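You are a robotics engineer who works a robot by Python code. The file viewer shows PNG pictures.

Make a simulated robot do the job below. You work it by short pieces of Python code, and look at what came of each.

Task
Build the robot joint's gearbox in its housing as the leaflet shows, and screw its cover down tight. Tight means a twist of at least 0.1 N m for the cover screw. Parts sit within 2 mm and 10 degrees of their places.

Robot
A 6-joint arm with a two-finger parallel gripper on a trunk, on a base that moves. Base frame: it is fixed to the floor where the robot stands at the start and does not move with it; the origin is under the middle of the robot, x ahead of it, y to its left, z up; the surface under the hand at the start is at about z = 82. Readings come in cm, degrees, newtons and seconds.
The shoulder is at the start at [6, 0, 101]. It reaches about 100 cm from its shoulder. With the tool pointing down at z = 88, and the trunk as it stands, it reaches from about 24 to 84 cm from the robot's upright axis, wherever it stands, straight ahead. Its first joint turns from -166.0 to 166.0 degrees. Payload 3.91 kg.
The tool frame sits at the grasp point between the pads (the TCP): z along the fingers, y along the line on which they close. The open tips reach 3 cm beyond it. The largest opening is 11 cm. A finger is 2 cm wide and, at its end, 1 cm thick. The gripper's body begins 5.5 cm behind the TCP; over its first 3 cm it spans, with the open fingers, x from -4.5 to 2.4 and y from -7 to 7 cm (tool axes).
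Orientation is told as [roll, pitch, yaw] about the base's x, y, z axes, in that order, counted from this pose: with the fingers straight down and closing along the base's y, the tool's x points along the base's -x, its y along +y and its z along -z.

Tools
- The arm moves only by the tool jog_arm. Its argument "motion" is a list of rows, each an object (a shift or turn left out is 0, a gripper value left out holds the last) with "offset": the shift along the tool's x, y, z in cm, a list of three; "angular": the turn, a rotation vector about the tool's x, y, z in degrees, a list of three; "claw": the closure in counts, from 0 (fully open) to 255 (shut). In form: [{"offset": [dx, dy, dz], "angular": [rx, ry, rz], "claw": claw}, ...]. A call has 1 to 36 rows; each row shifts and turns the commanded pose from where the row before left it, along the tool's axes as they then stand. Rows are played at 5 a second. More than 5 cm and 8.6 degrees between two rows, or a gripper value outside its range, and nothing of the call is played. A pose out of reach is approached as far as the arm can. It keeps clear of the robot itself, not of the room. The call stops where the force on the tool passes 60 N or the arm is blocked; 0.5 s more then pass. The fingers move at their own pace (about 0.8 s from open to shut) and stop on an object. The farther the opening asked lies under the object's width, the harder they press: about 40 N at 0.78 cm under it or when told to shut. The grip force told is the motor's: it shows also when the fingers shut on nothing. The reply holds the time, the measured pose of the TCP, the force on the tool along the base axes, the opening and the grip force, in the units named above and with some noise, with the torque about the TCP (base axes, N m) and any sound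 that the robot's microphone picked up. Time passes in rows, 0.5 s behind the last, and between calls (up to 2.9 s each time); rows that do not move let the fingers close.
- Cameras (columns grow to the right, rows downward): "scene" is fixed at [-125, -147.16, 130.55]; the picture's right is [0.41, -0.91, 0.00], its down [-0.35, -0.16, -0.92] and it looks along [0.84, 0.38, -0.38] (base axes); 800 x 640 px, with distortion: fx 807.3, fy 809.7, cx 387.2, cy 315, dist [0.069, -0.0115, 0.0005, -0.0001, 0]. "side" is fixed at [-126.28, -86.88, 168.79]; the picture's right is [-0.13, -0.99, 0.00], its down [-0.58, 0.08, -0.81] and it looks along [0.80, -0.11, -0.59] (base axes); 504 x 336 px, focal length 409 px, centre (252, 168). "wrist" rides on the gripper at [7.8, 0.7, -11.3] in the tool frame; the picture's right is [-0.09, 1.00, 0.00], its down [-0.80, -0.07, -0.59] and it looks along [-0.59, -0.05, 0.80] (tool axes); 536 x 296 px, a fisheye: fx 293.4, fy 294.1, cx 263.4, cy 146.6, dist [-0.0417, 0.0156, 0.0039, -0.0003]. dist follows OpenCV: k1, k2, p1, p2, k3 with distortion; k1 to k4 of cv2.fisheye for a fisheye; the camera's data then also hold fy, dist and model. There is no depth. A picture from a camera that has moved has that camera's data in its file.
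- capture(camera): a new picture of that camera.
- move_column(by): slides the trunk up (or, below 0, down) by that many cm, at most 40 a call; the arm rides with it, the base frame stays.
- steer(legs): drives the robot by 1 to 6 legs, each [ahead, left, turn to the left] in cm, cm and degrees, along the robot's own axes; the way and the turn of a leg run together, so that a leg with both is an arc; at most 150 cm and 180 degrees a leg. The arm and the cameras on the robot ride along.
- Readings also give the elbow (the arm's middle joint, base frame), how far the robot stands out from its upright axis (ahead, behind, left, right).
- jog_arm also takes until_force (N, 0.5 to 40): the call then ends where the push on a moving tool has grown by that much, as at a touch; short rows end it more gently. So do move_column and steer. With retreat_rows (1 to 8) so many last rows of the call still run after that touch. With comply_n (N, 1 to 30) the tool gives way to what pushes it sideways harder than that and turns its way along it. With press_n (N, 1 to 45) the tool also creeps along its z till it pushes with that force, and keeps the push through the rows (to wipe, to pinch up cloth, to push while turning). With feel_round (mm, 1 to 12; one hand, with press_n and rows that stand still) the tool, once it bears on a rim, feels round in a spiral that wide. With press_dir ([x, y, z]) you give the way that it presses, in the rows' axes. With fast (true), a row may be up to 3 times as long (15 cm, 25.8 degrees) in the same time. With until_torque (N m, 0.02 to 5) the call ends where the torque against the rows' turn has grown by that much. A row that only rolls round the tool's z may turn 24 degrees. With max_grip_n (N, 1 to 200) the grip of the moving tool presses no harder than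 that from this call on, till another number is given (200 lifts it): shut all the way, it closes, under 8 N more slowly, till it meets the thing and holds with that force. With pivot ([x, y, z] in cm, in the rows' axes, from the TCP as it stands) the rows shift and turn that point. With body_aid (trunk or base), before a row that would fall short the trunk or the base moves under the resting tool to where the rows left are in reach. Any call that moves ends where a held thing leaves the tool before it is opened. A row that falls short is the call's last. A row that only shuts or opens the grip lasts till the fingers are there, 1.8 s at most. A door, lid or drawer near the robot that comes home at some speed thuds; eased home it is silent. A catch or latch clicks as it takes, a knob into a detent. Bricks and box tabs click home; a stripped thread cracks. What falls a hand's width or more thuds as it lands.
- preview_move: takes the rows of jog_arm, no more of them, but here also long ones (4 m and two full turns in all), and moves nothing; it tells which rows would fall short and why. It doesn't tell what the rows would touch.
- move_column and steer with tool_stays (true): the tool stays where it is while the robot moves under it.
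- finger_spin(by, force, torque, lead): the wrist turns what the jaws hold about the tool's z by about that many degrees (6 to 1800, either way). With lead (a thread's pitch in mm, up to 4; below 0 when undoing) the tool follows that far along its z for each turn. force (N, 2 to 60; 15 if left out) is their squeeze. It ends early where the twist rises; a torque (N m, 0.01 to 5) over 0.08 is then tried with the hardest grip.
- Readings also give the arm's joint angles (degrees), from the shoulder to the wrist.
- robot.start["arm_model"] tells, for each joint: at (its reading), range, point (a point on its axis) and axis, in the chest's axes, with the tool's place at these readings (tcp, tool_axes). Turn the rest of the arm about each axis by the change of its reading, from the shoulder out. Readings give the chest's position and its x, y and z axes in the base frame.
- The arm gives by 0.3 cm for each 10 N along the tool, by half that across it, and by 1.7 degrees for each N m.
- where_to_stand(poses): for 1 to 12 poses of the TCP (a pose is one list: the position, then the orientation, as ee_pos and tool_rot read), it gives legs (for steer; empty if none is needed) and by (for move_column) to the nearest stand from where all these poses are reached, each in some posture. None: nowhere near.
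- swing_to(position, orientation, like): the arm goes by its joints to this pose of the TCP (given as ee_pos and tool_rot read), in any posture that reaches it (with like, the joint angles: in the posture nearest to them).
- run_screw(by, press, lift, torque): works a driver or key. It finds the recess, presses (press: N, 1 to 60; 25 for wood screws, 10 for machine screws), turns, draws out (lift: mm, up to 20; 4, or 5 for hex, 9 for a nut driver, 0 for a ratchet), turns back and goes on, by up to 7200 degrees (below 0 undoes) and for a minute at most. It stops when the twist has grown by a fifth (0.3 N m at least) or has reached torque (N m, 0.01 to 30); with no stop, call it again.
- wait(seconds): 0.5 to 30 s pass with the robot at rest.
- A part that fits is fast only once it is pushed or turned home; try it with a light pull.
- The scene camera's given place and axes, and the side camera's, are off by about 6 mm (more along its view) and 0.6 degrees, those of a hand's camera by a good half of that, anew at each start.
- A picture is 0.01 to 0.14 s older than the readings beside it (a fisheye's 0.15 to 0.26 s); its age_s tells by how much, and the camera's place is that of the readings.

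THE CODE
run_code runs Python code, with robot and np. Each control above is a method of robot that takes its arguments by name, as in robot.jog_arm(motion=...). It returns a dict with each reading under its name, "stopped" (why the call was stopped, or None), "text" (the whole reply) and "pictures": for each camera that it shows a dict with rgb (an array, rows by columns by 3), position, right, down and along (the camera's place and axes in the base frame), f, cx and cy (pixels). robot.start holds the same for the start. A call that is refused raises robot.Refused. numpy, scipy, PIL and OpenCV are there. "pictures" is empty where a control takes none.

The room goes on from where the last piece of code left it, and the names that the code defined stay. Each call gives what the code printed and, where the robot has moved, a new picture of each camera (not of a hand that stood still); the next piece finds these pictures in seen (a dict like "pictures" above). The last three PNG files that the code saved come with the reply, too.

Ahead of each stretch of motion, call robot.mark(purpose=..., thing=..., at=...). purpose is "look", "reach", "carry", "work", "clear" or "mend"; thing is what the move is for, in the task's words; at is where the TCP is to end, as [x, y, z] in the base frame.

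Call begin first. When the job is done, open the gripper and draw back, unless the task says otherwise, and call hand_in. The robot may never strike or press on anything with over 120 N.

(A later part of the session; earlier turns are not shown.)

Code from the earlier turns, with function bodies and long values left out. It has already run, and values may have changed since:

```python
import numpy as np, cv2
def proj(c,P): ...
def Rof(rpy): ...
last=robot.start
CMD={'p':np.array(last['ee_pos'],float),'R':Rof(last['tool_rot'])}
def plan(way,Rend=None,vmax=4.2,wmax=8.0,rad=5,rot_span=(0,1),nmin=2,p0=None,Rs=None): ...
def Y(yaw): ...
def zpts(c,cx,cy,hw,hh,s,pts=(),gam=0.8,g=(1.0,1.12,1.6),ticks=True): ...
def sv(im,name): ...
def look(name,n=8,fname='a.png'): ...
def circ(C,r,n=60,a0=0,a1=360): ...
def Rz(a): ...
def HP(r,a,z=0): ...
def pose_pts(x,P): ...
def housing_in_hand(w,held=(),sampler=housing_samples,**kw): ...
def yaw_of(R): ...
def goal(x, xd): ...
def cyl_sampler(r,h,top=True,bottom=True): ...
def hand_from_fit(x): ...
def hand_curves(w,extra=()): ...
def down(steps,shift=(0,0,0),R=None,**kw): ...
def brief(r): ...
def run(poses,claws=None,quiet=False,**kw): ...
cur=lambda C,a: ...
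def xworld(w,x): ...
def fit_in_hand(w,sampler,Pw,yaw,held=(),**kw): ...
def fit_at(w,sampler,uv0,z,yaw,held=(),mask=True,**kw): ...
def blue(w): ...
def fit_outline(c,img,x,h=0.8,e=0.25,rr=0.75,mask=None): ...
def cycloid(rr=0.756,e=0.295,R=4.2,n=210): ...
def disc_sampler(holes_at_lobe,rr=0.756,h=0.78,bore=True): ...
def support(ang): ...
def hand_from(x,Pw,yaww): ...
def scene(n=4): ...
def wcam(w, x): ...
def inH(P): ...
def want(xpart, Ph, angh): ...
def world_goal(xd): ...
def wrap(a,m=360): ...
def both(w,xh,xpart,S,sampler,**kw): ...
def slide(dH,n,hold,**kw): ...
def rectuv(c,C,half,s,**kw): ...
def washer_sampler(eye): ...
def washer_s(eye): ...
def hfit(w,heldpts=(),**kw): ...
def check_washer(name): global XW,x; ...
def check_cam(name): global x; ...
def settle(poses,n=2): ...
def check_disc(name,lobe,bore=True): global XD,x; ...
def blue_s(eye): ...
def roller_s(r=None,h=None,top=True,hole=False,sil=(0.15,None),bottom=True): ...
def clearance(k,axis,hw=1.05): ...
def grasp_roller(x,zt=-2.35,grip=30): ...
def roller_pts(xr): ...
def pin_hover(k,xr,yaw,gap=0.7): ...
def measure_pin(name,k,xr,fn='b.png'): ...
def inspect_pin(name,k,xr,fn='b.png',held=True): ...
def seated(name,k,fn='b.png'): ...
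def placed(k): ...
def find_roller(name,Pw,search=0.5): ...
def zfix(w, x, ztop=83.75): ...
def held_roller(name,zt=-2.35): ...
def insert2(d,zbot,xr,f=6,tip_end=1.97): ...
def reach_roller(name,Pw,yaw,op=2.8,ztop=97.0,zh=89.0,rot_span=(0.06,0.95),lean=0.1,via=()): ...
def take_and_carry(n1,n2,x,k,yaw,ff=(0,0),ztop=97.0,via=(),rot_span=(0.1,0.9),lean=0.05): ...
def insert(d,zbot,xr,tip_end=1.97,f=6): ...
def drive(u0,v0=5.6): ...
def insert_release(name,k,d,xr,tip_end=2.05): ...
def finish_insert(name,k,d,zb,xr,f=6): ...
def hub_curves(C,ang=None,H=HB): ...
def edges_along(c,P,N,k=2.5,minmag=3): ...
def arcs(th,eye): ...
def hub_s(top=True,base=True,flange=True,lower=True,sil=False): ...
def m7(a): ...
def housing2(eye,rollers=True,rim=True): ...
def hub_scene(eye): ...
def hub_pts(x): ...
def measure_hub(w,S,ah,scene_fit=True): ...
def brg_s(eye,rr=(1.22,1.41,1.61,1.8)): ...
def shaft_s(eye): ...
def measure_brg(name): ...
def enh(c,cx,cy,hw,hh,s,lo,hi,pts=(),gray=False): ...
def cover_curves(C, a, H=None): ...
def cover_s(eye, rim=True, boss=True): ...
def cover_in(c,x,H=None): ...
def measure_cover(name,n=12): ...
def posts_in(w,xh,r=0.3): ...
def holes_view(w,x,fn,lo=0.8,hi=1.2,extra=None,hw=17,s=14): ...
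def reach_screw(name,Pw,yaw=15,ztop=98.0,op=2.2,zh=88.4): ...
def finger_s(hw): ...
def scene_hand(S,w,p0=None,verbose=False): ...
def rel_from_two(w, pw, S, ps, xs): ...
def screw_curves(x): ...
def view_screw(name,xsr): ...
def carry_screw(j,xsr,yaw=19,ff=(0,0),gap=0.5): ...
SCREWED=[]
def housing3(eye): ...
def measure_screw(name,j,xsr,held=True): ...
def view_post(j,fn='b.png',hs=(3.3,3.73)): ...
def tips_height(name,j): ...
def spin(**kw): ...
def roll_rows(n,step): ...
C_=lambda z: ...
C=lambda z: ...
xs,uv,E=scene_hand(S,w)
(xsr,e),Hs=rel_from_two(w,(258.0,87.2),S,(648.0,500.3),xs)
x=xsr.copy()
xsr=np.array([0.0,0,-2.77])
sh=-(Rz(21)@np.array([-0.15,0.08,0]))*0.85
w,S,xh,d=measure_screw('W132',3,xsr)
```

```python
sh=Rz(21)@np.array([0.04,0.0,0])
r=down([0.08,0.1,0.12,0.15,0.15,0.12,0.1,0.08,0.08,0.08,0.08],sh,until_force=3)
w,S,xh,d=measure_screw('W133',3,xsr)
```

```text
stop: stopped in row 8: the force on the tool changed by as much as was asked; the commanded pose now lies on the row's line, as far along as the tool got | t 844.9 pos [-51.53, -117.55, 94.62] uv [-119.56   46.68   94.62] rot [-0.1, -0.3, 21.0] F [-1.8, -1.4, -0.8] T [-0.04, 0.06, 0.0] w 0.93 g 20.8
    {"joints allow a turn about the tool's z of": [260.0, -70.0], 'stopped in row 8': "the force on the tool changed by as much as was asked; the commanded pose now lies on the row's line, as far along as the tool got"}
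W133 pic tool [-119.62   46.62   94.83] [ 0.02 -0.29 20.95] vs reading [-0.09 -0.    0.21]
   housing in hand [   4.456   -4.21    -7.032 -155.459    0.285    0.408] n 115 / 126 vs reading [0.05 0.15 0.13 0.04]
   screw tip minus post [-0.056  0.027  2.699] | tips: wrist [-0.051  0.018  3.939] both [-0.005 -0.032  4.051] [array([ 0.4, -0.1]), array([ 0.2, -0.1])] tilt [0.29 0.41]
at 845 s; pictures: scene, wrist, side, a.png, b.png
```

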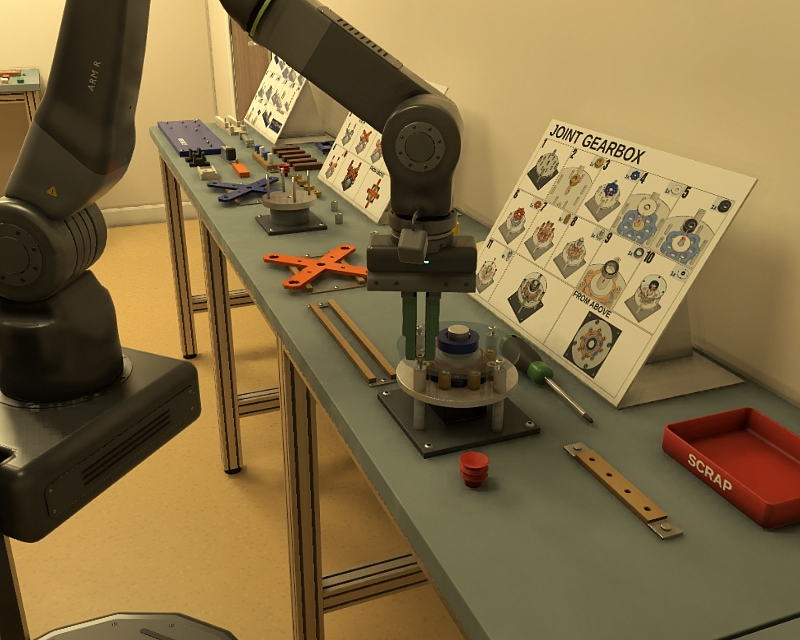

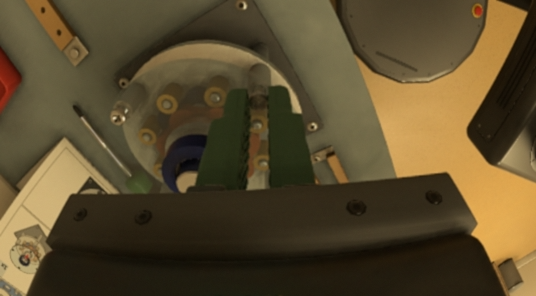

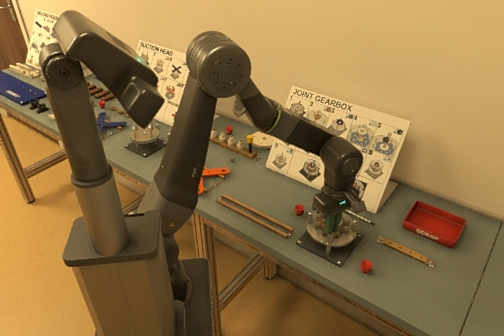

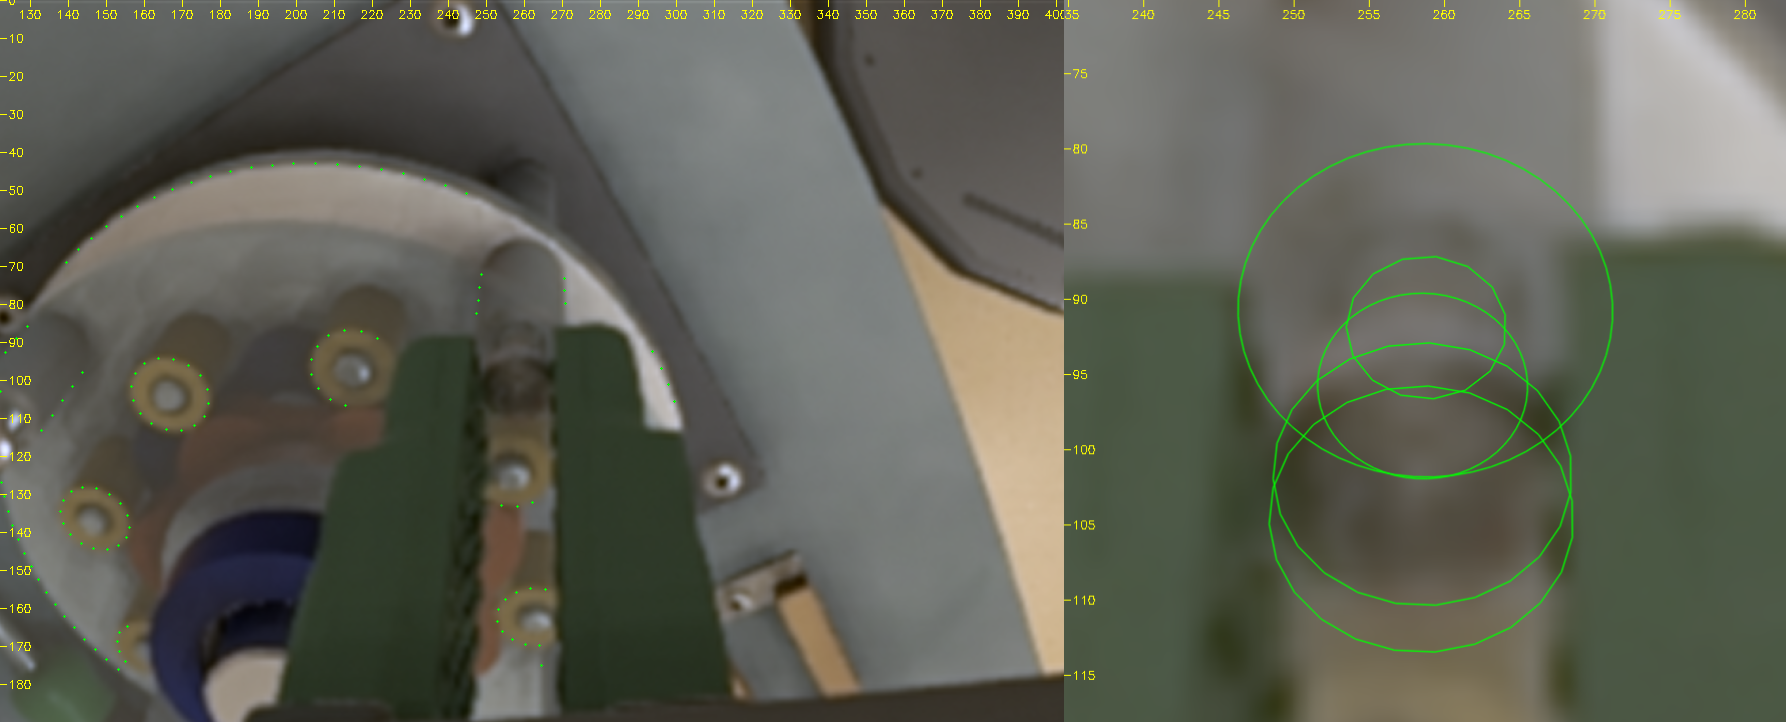

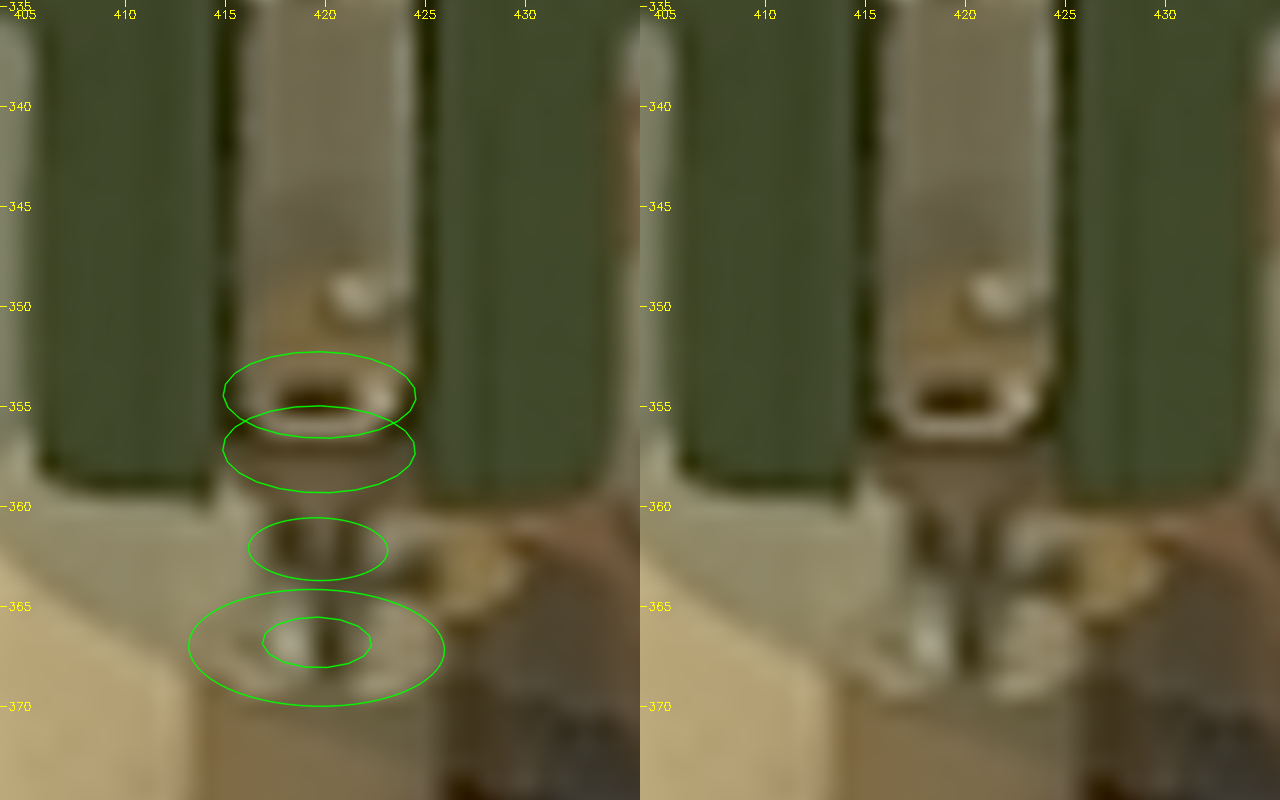

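```python
robot.mark(purpose='work',thing='cover screw',at=[float(CMD['p'][0]),float(CMD['p'][1]),94.15])
r=down([0.05,0.05],(-0.06,-0.04,0))
assert abs(r['ft_force'][2])<6
r=spin(by=360,force=15,lead=1.2)
w,S=tips_height('W134',3)
S=view_post(3,'a.png',hs=(3.3,3.7,4.13))
```

```text
stop: None | t 845.3 pos [-51.54, -117.55, 94.62] uv [-119.56   46.68   94.62] rot [-0.2, -0.3, 21.0] F [0.5, 0.2, 1.0] T [0.05, -0.01, -0.01] w 0.93 g 20.3
    {"joints allow a turn about the tool's z of": [260.0, -70.0]}
   err vs cmd [0.05 0.04 0.1 ] rot [-0.2 -0.3  0. ]
stop: None | t 862.5 pos [-51.64, -117.69, 94.58] uv [-119.73   46.7    94.58] rot [0.3, 0.0, -158.9] F [0.3, -1.1, -1.0] T [0.0, 0.04, 0.01] w 1.64 g 0.0
{'stopped': None, 'mean force': [-0.05, -0.53, -0.43], 'fingers rolled': 360.0, 'strokes': 3}
W134 pic tool [-119.44   46.74   94.68] [   0.33   -0.01 -158.96] vs reading [0.23 0.18 0.1 ]
   housing in hand [-4.396  4.19  -6.886 24.48  -0.297  0.02 ] n 84 / 125 vs reading [-0.17 -0.1   0.12  0.07]
   tips: wrist [-0.117  0.076  3.826] both [-0.118  0.078  3.828] [array([ 0., -0.]), array([-0., -0.])] scene on axis 3.89 side px 0.23 reading 3.85
at 863 s; pictures: scene, wrist, side, b.png, a.png
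```

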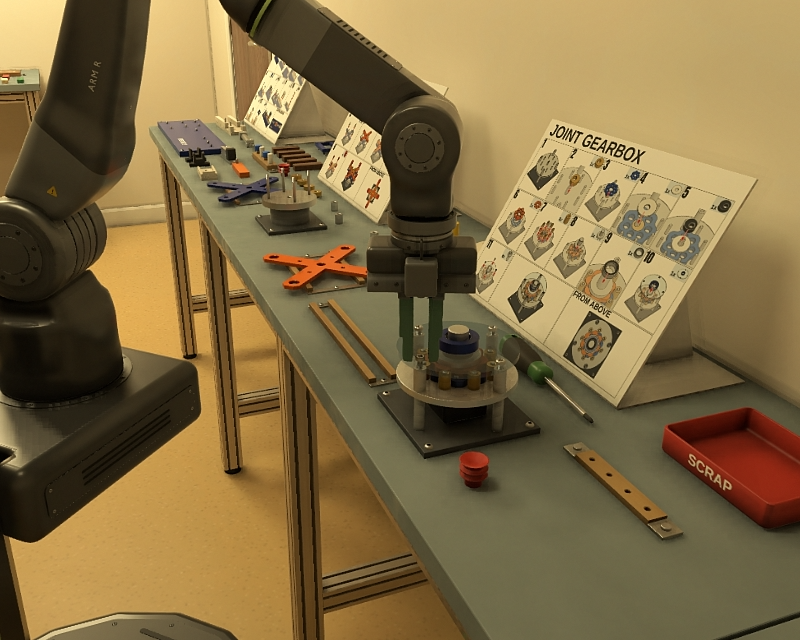

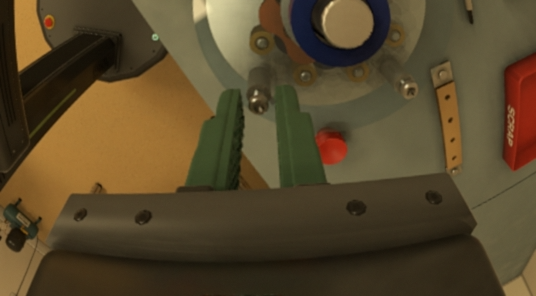

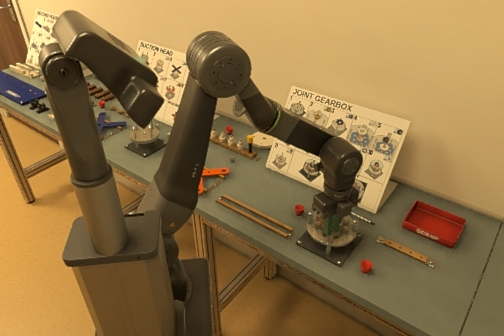

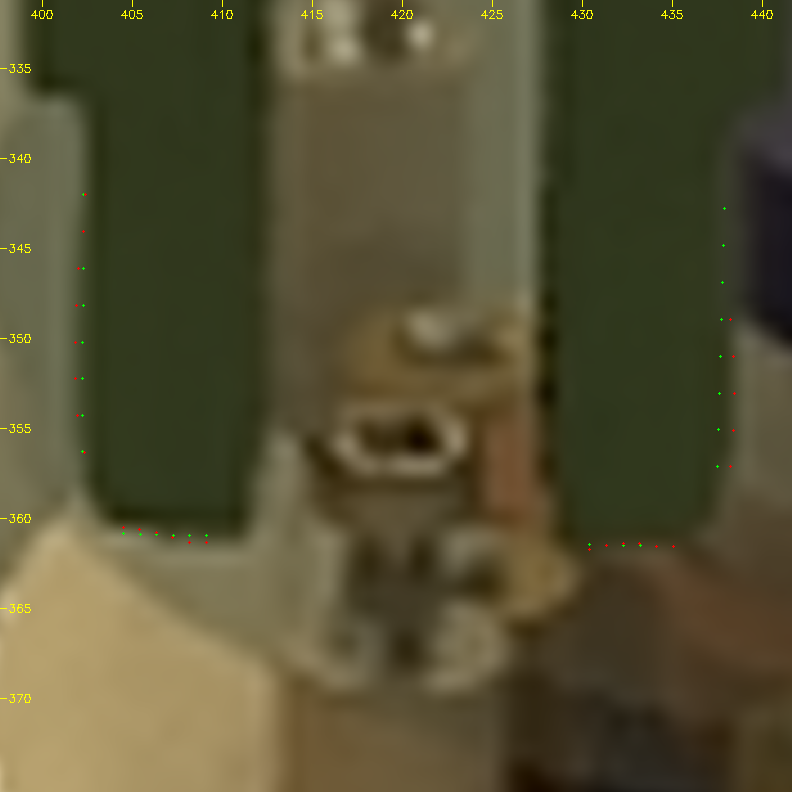

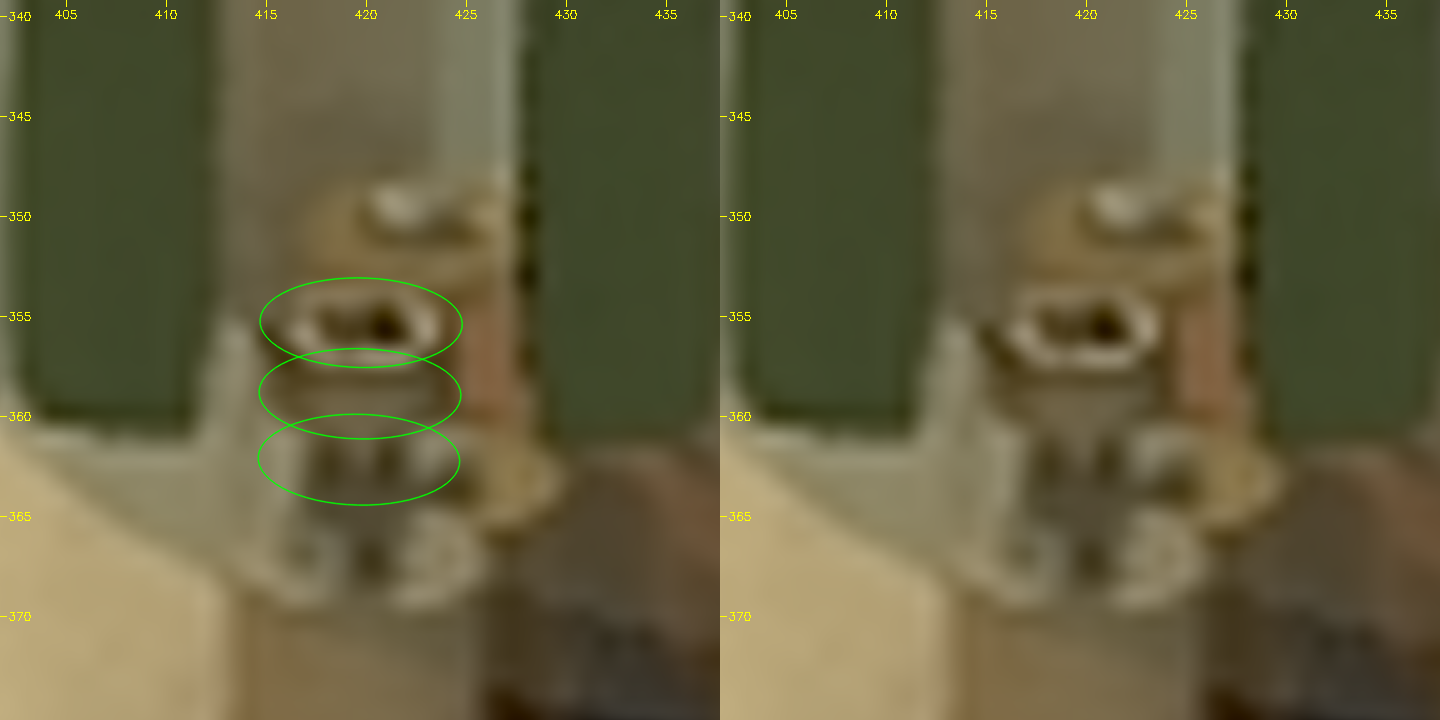

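```python
CMD['R']=Rof(last['tool_rot']); yw=last['tool_rot'][2]
p0=CMD['p'].copy()
r=run([(p0+[-0.11,-0.02,-0.1],Y(yw)),(p0+[-0.11,-0.02,-0.18],Y(yw))],max_grip_n=200)
r=spin(by=1080,force=15,lead=1.1)
w,S=tips_height('W135',3)
S=view_post(3,'a.png',hs=(3.3,3.73))
```

```text
stop: None | t 863.3 pos [-51.71, -117.74, 94.39] uv [-119.82   46.69   94.39] rot [-0.2, 0.0, -158.9] F [1.3, -0.1, -0.7] T [0.01, -0.02, -0.03] w 1.64 g 0.1
    {"joints allow a turn about the tool's z of": [80.0, -250.0]}
   err vs cmd [ 0.04 -0.03 -0.01] rot [-0.2  0.  -0. ]
stop: None | t 927.3 pos [-51.51, -117.71, 94.14] uv [-119.66   46.81   94.14] rot [-0.1, -0.2, -159.9] F [0.7, -0.7, 0.9] T [0.01, -0.01, 0.0] w 1.76 g 0.0
{'stopped': None, 'mean force': [0.38, -0.18, -0.35], 'fingers rolled': 1080.0, 'strokes': 7}
W135 pic tool [-119.6    46.79   94.26] [  -0.17   -0.23 -159.99] vs reading [0.03 0.06 0.12]
   housing in hand [-4.6    4.191 -6.389 25.437  0.22   0.259] n 93 / 128 vs reading [-0.16  0.03  0.15 -0.  ]
   tips: wrist [-0.027 -0.015  3.386] both [-0.055 -0.029  3.423] [array([-0.5,  0.1]), array([ 0.2, -0. ])] scene on axis 3.44 side px -0.69 reading 3.41
at 927 s; pictures: scene, wrist, side, b.png, a.png
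```

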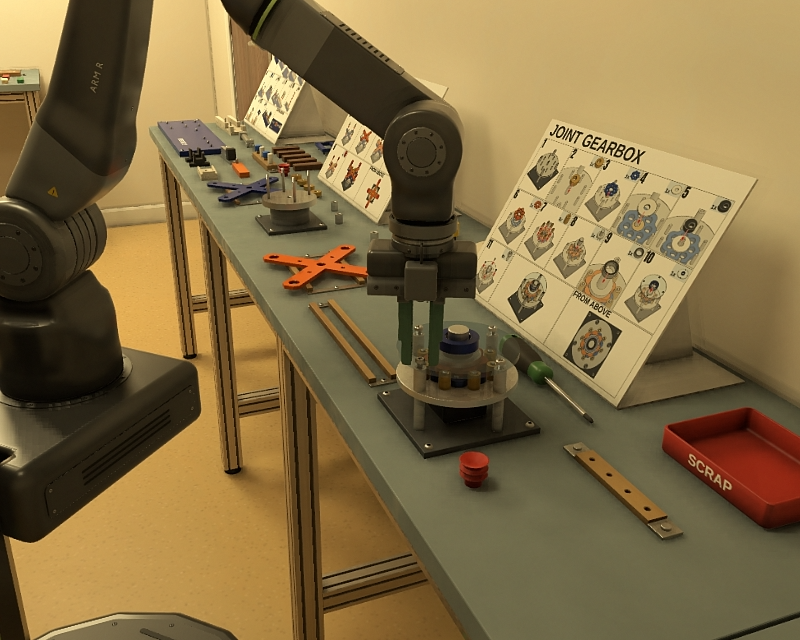

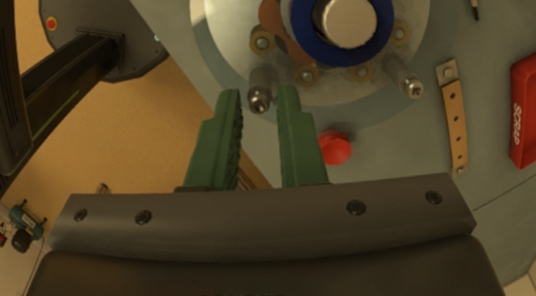

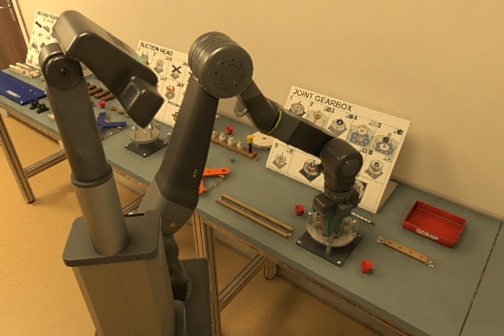

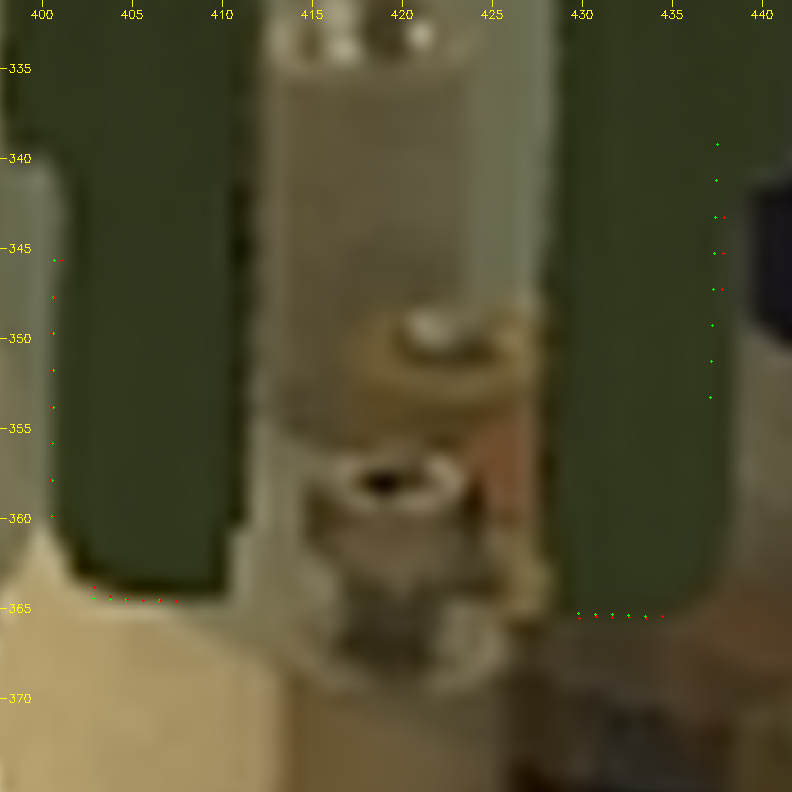

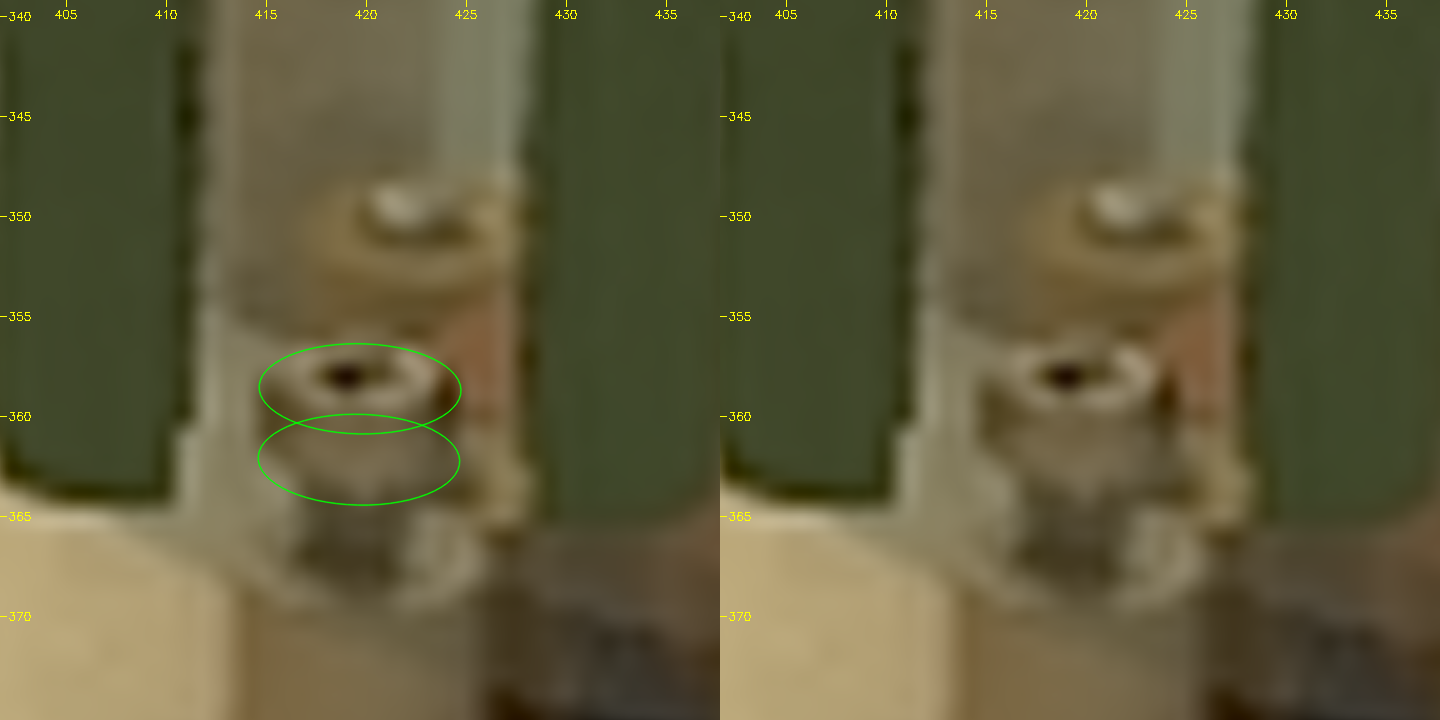

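```python
r=spin(by=540,force=15,lead=0.7,torque=0.15)
w,S=tips_height('W136',3)
S=view_post(3,'a.png',hs=(3.3,3.73))
```

```text
stop: the twist at the wrist rose to the torque asked for | t 979.4 pos [-51.52, -117.62, 94.27] uv [-119.6    46.74   94.27] rot [-0.3, 0.2, -85.2] F [0.3, -0.3, 0.3] T [0.01, 0.01, -0.01] w 1.71 g 0.1
{'stopped': 'the twist at the wrist rose to the torque asked for', 'mean force': [-0.08, -0.28, -0.48], 'fingers rolled': 459.0, 'strokes': 7}
W136 pic tool [-119.64   46.69   94.2 ] [ -0.21   0.16 -85.2 ] vs reading [-0.06  0.01 -0.07]
   housing in hand [  2.86    5.522  -6.454 -49.336   0.237  -0.101] n 136 / 165 vs reading [-0.05  0.06  0.03  0.02]
   tips: wrist [-0.055 -0.026  3.441] both [-0.034  0.023  3.423] [array([0.4, 0.7]), array([-0.3,  0.1])] scene on axis 3.46 side px 0.4 reading 3.54
at 979 s; pictures: scene, wrist, side, b.png, a.png
```

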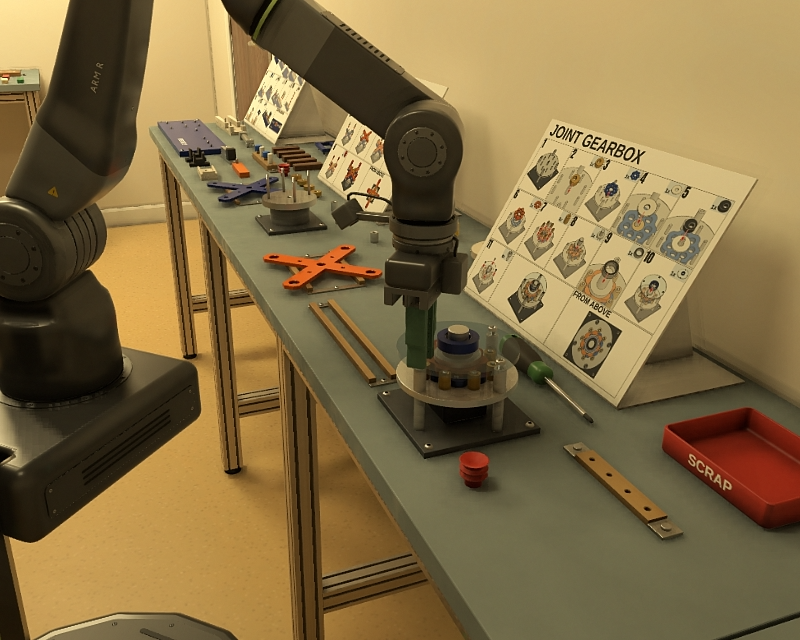

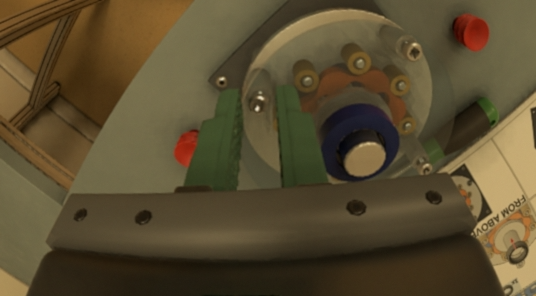

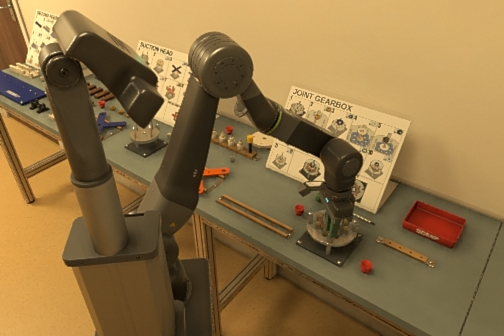

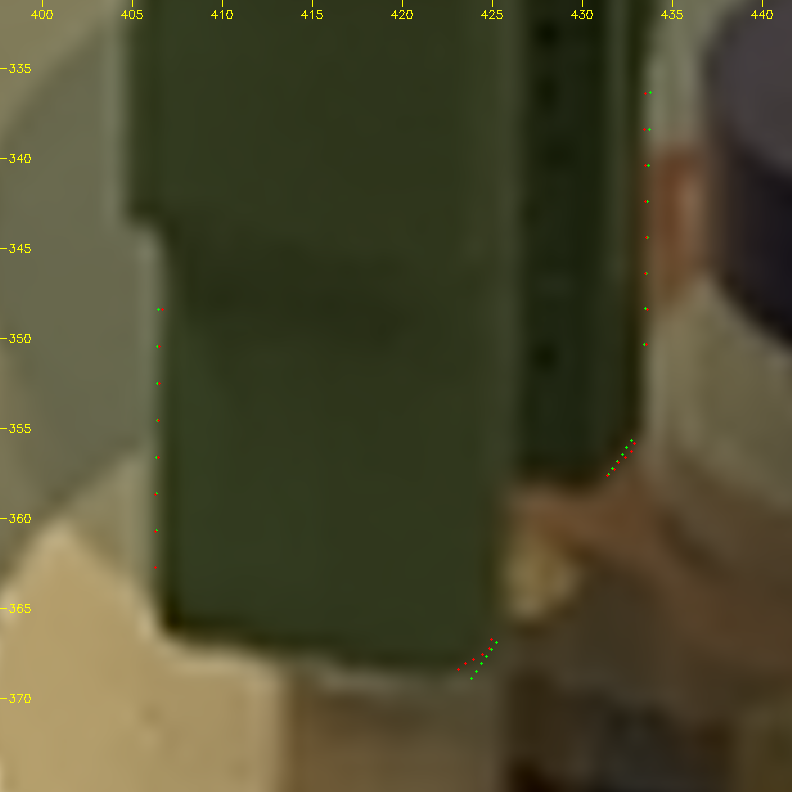

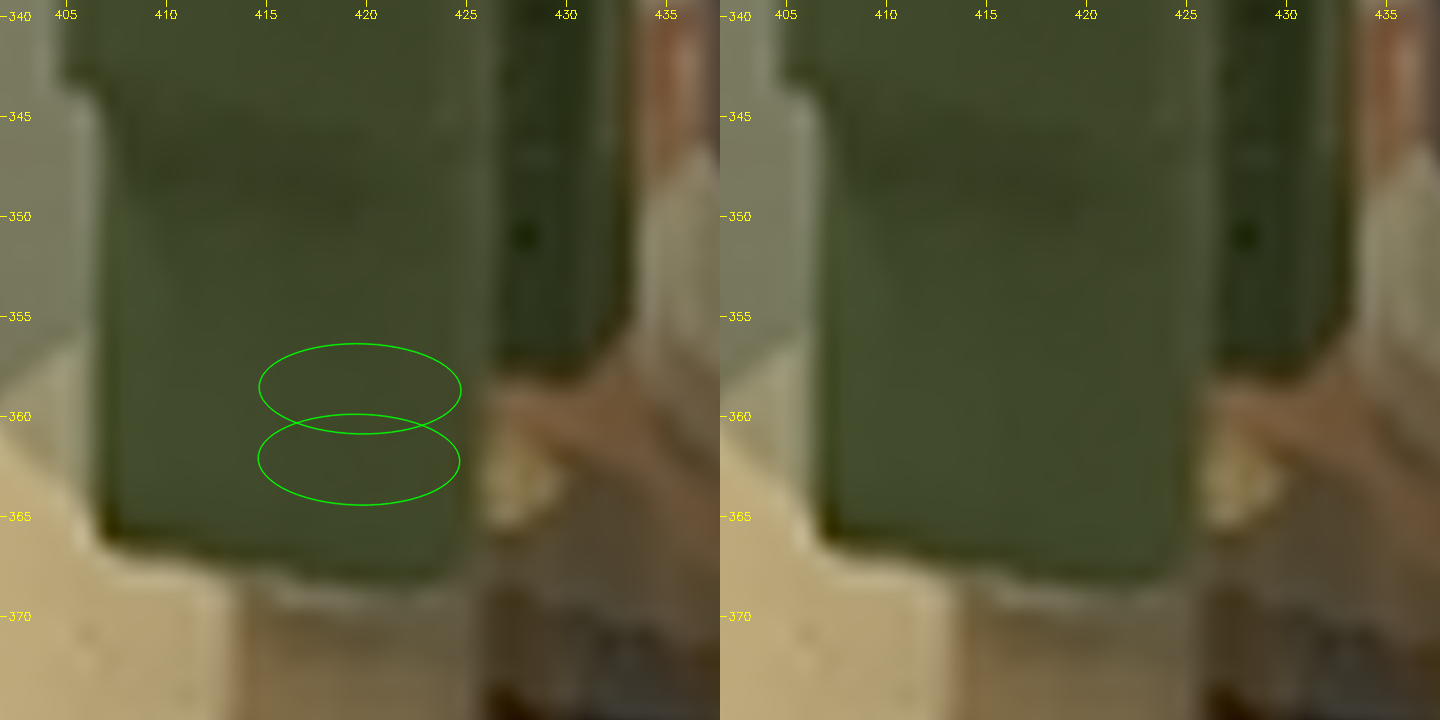

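```python
SCREWED.append(3)
CMD['R']=Rof(last['tool_rot']); yw=last['tool_rot'][2]; p0=CMD['p'].copy()
pe=p0+np.array([-3.0,5.0,0]); pe[2]=109
robot.mark(purpose='clear',thing='cover screw',at=[float(x) for x in pe])
P=settle(plan([np.r_[p0[:2],100],pe],Y(yw),rad=3,vmax=3.0))
run(P,[None if q[0][2]<98.5 else 0 for q in P])
w=look('W137',10,None); S=scene(16)
c=proj(S,HP(0,0,2))
L=[proj(S,circ(HP(6.2,22.5+90*j,z),0.55)) for j in range(4) for z in (3.3,3.73)]
sv(zpts(S,c[0],c[1],75,55,10,[],g=(1,1,1),gam=0.75),'a.png')
rows=[]
for j in range(4):
    c=proj(S,HP(6.2,22.5+90*j,3.4))
    rows.append(np.vstack([zpts(S,c[0],c[1],11,11,18,[proj(S,circ(HP(6.2,22.5+90*j,z),0.55)) for z in (3.3,3.73)],g=(1,1,1),gam=0.75),zpts(S,c[0],c[1],11,11,18,[],g=(1,1,1),gam=0.75)]))
sv(np.hstack(rows),'b.png')
c=proj(w,HP(0,0,2)); sv(zpts(w,c[0],c[1],90,75,6,[],gam=0.7),'c.png')
```

```text
stop: None | t 981.7 pos [-54.63, -112.68, 108.87] uv [-118.31   41.05  108.87] rot [-0.1, 0.0, -85.2] F [0.4, 0.9, -0.3] T [-0.02, -0.01, -0.01] w 11.01 g 0.0
    {'mean force': [-0.44, -0.46, -0.1], "joints allow a turn about the tool's z of": [160.0, -180.0]}
   err vs cmd [-0.11 -0.06 -0.13] rot [-0.1  0.   0. ]
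W137 pic tool [-118.24   40.98  109.04] [ -0.04  -0.05 -85.33] vs reading [-0.    0.1   0.17]
at 982 s; pictures: scene, wrist, side, a.png, b.png, c.png
```

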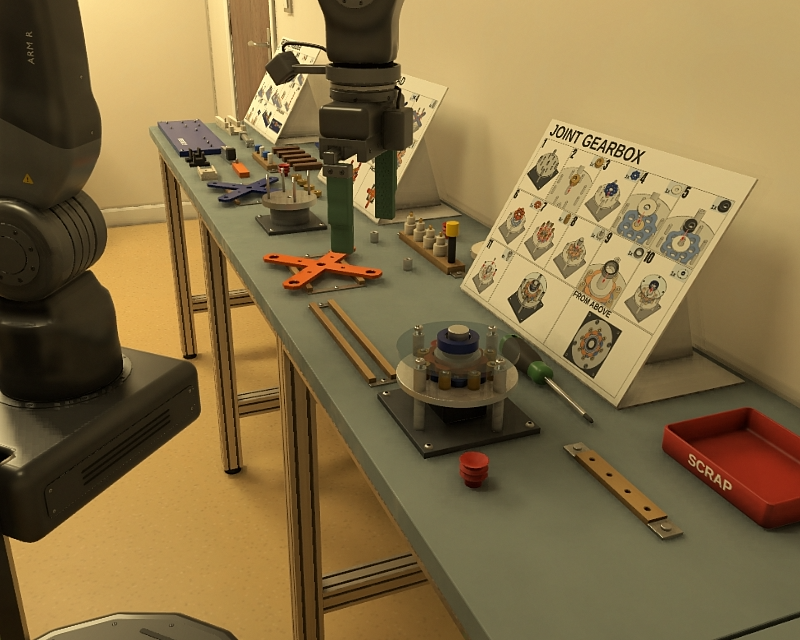

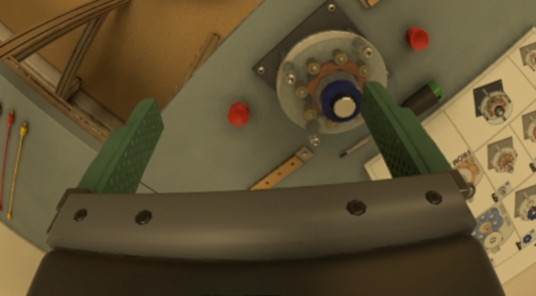

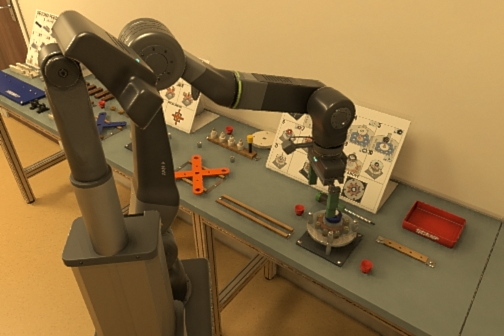

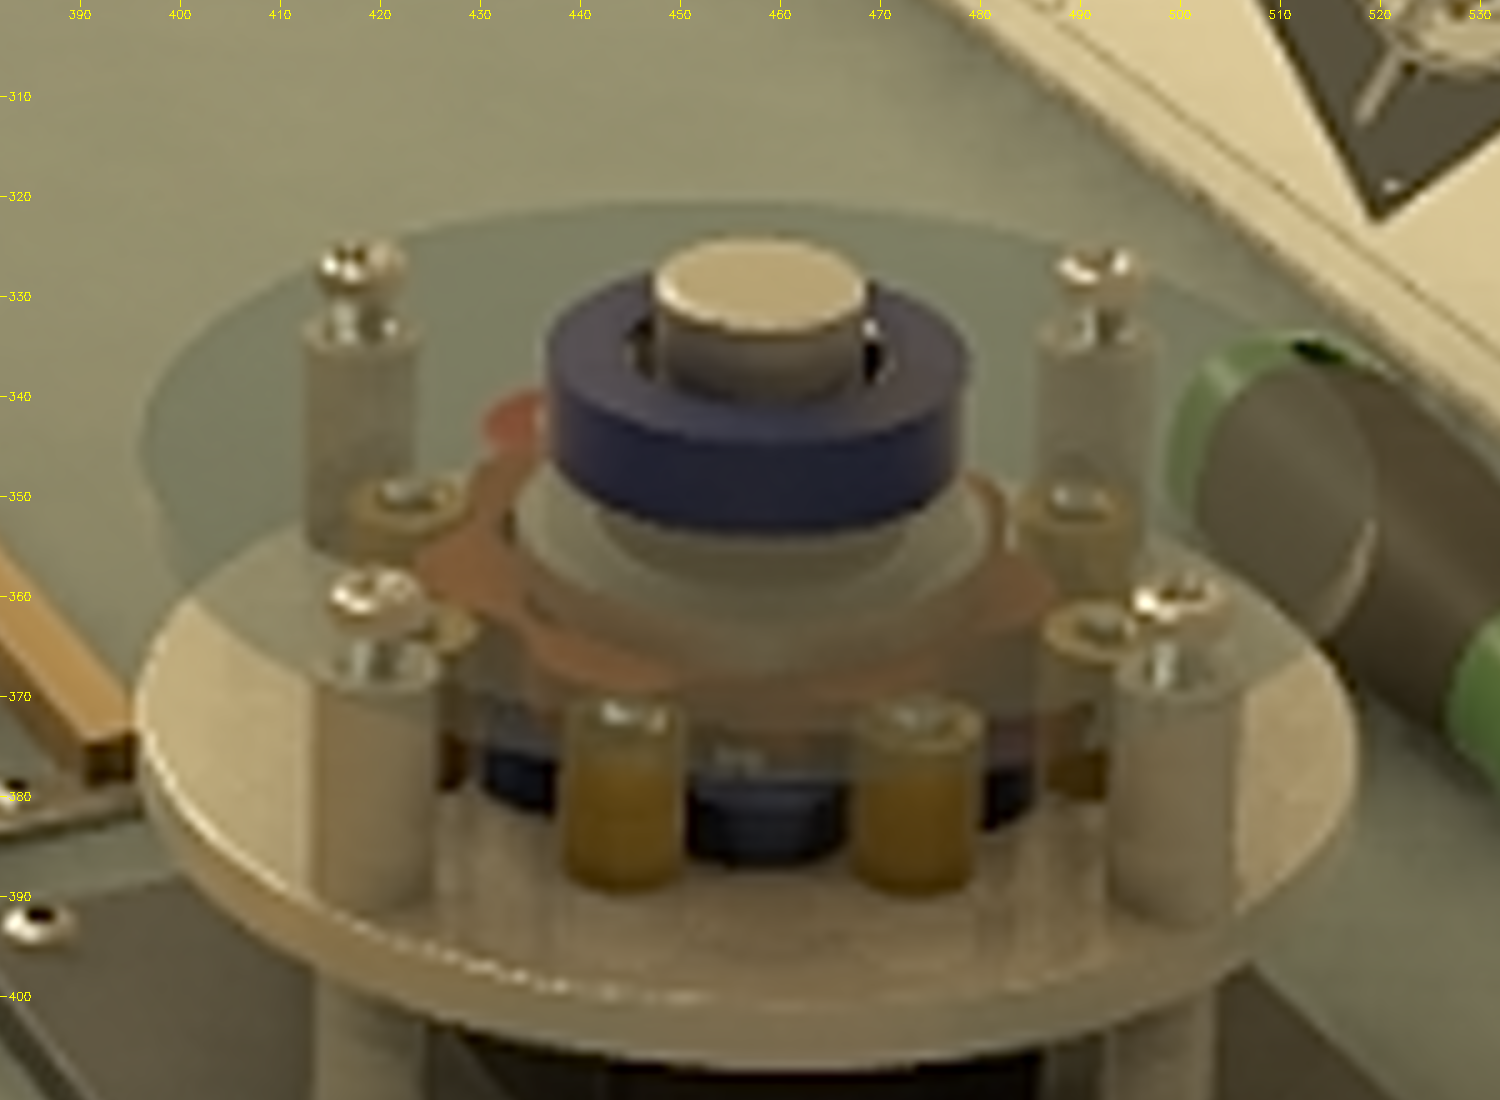

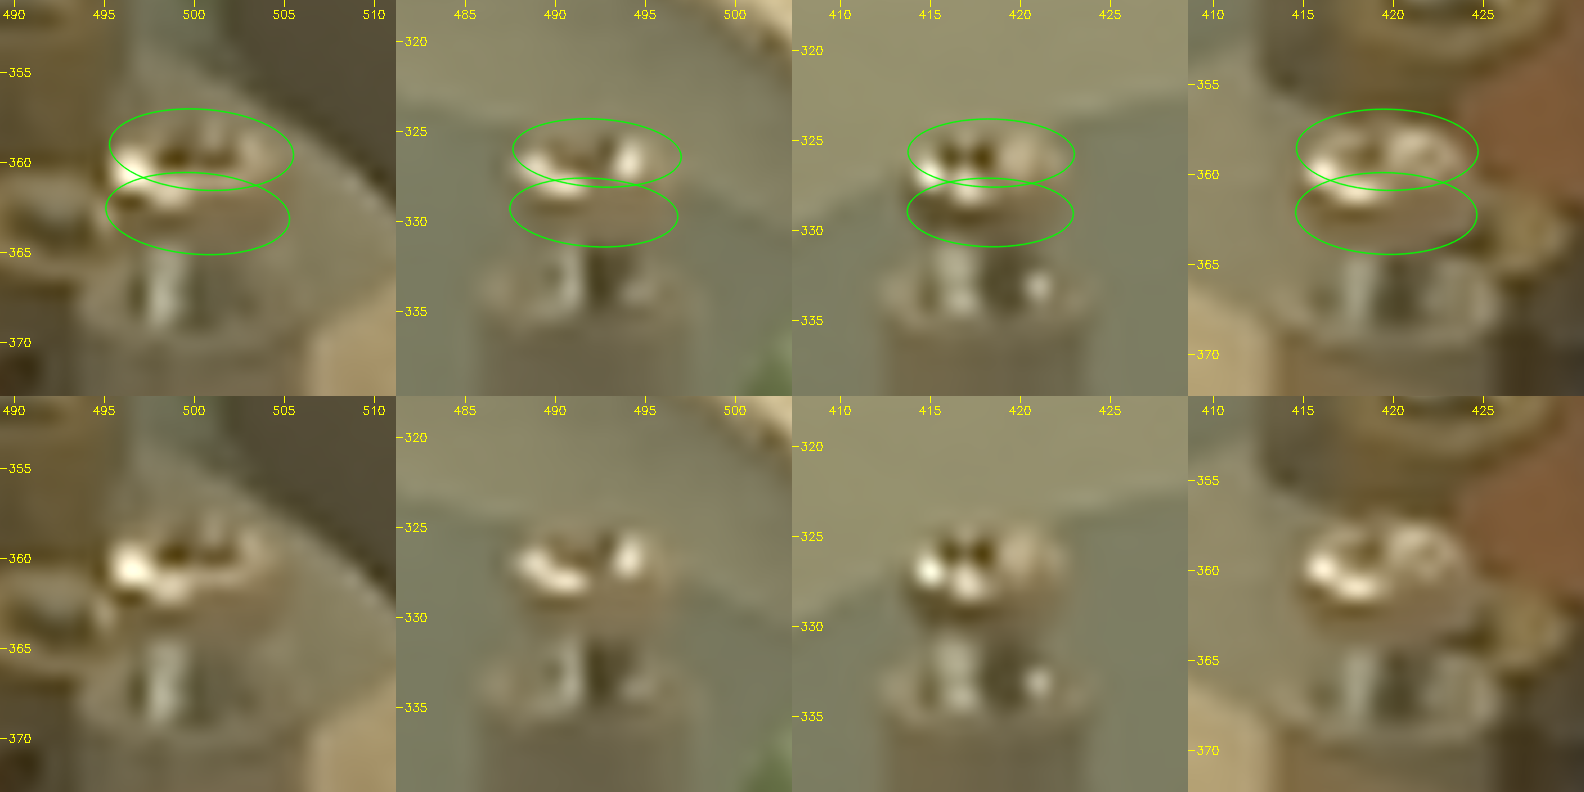

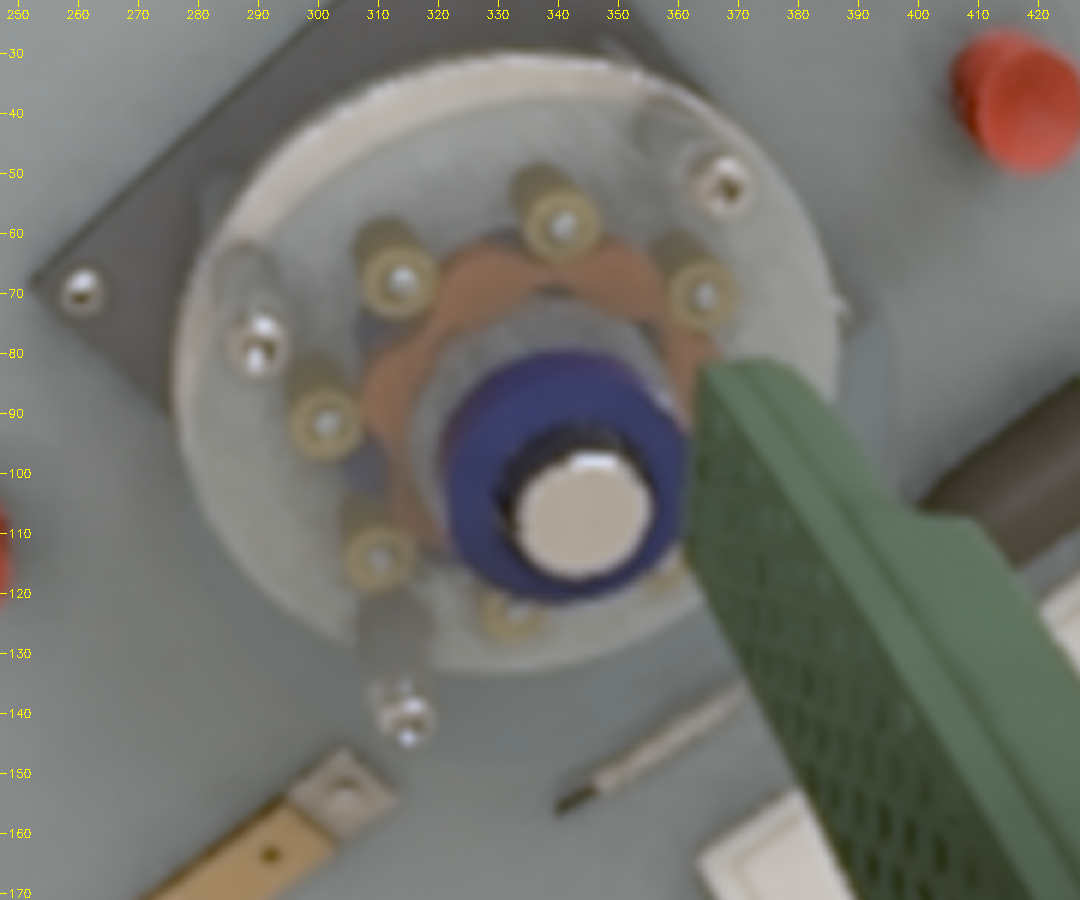

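```python
src=np.float32([[553,120],[757,178],[614,408],[461,290]]); dst=np.float32([[0,0],[1500,0],[1500,1100],[0,1100]])
H=cv2.getPerspectiveTransform(src,dst)
im=cv2.warpPerspective(S['f32'],H,(1500,1100),flags=cv2.INTER_CUBIC)
sv(np.clip(im*np.array([1.0,1.12,1.45]),0,255).astype(np.uint8),'a.png')
```

```text
at 982 s; pictures: a.png
```

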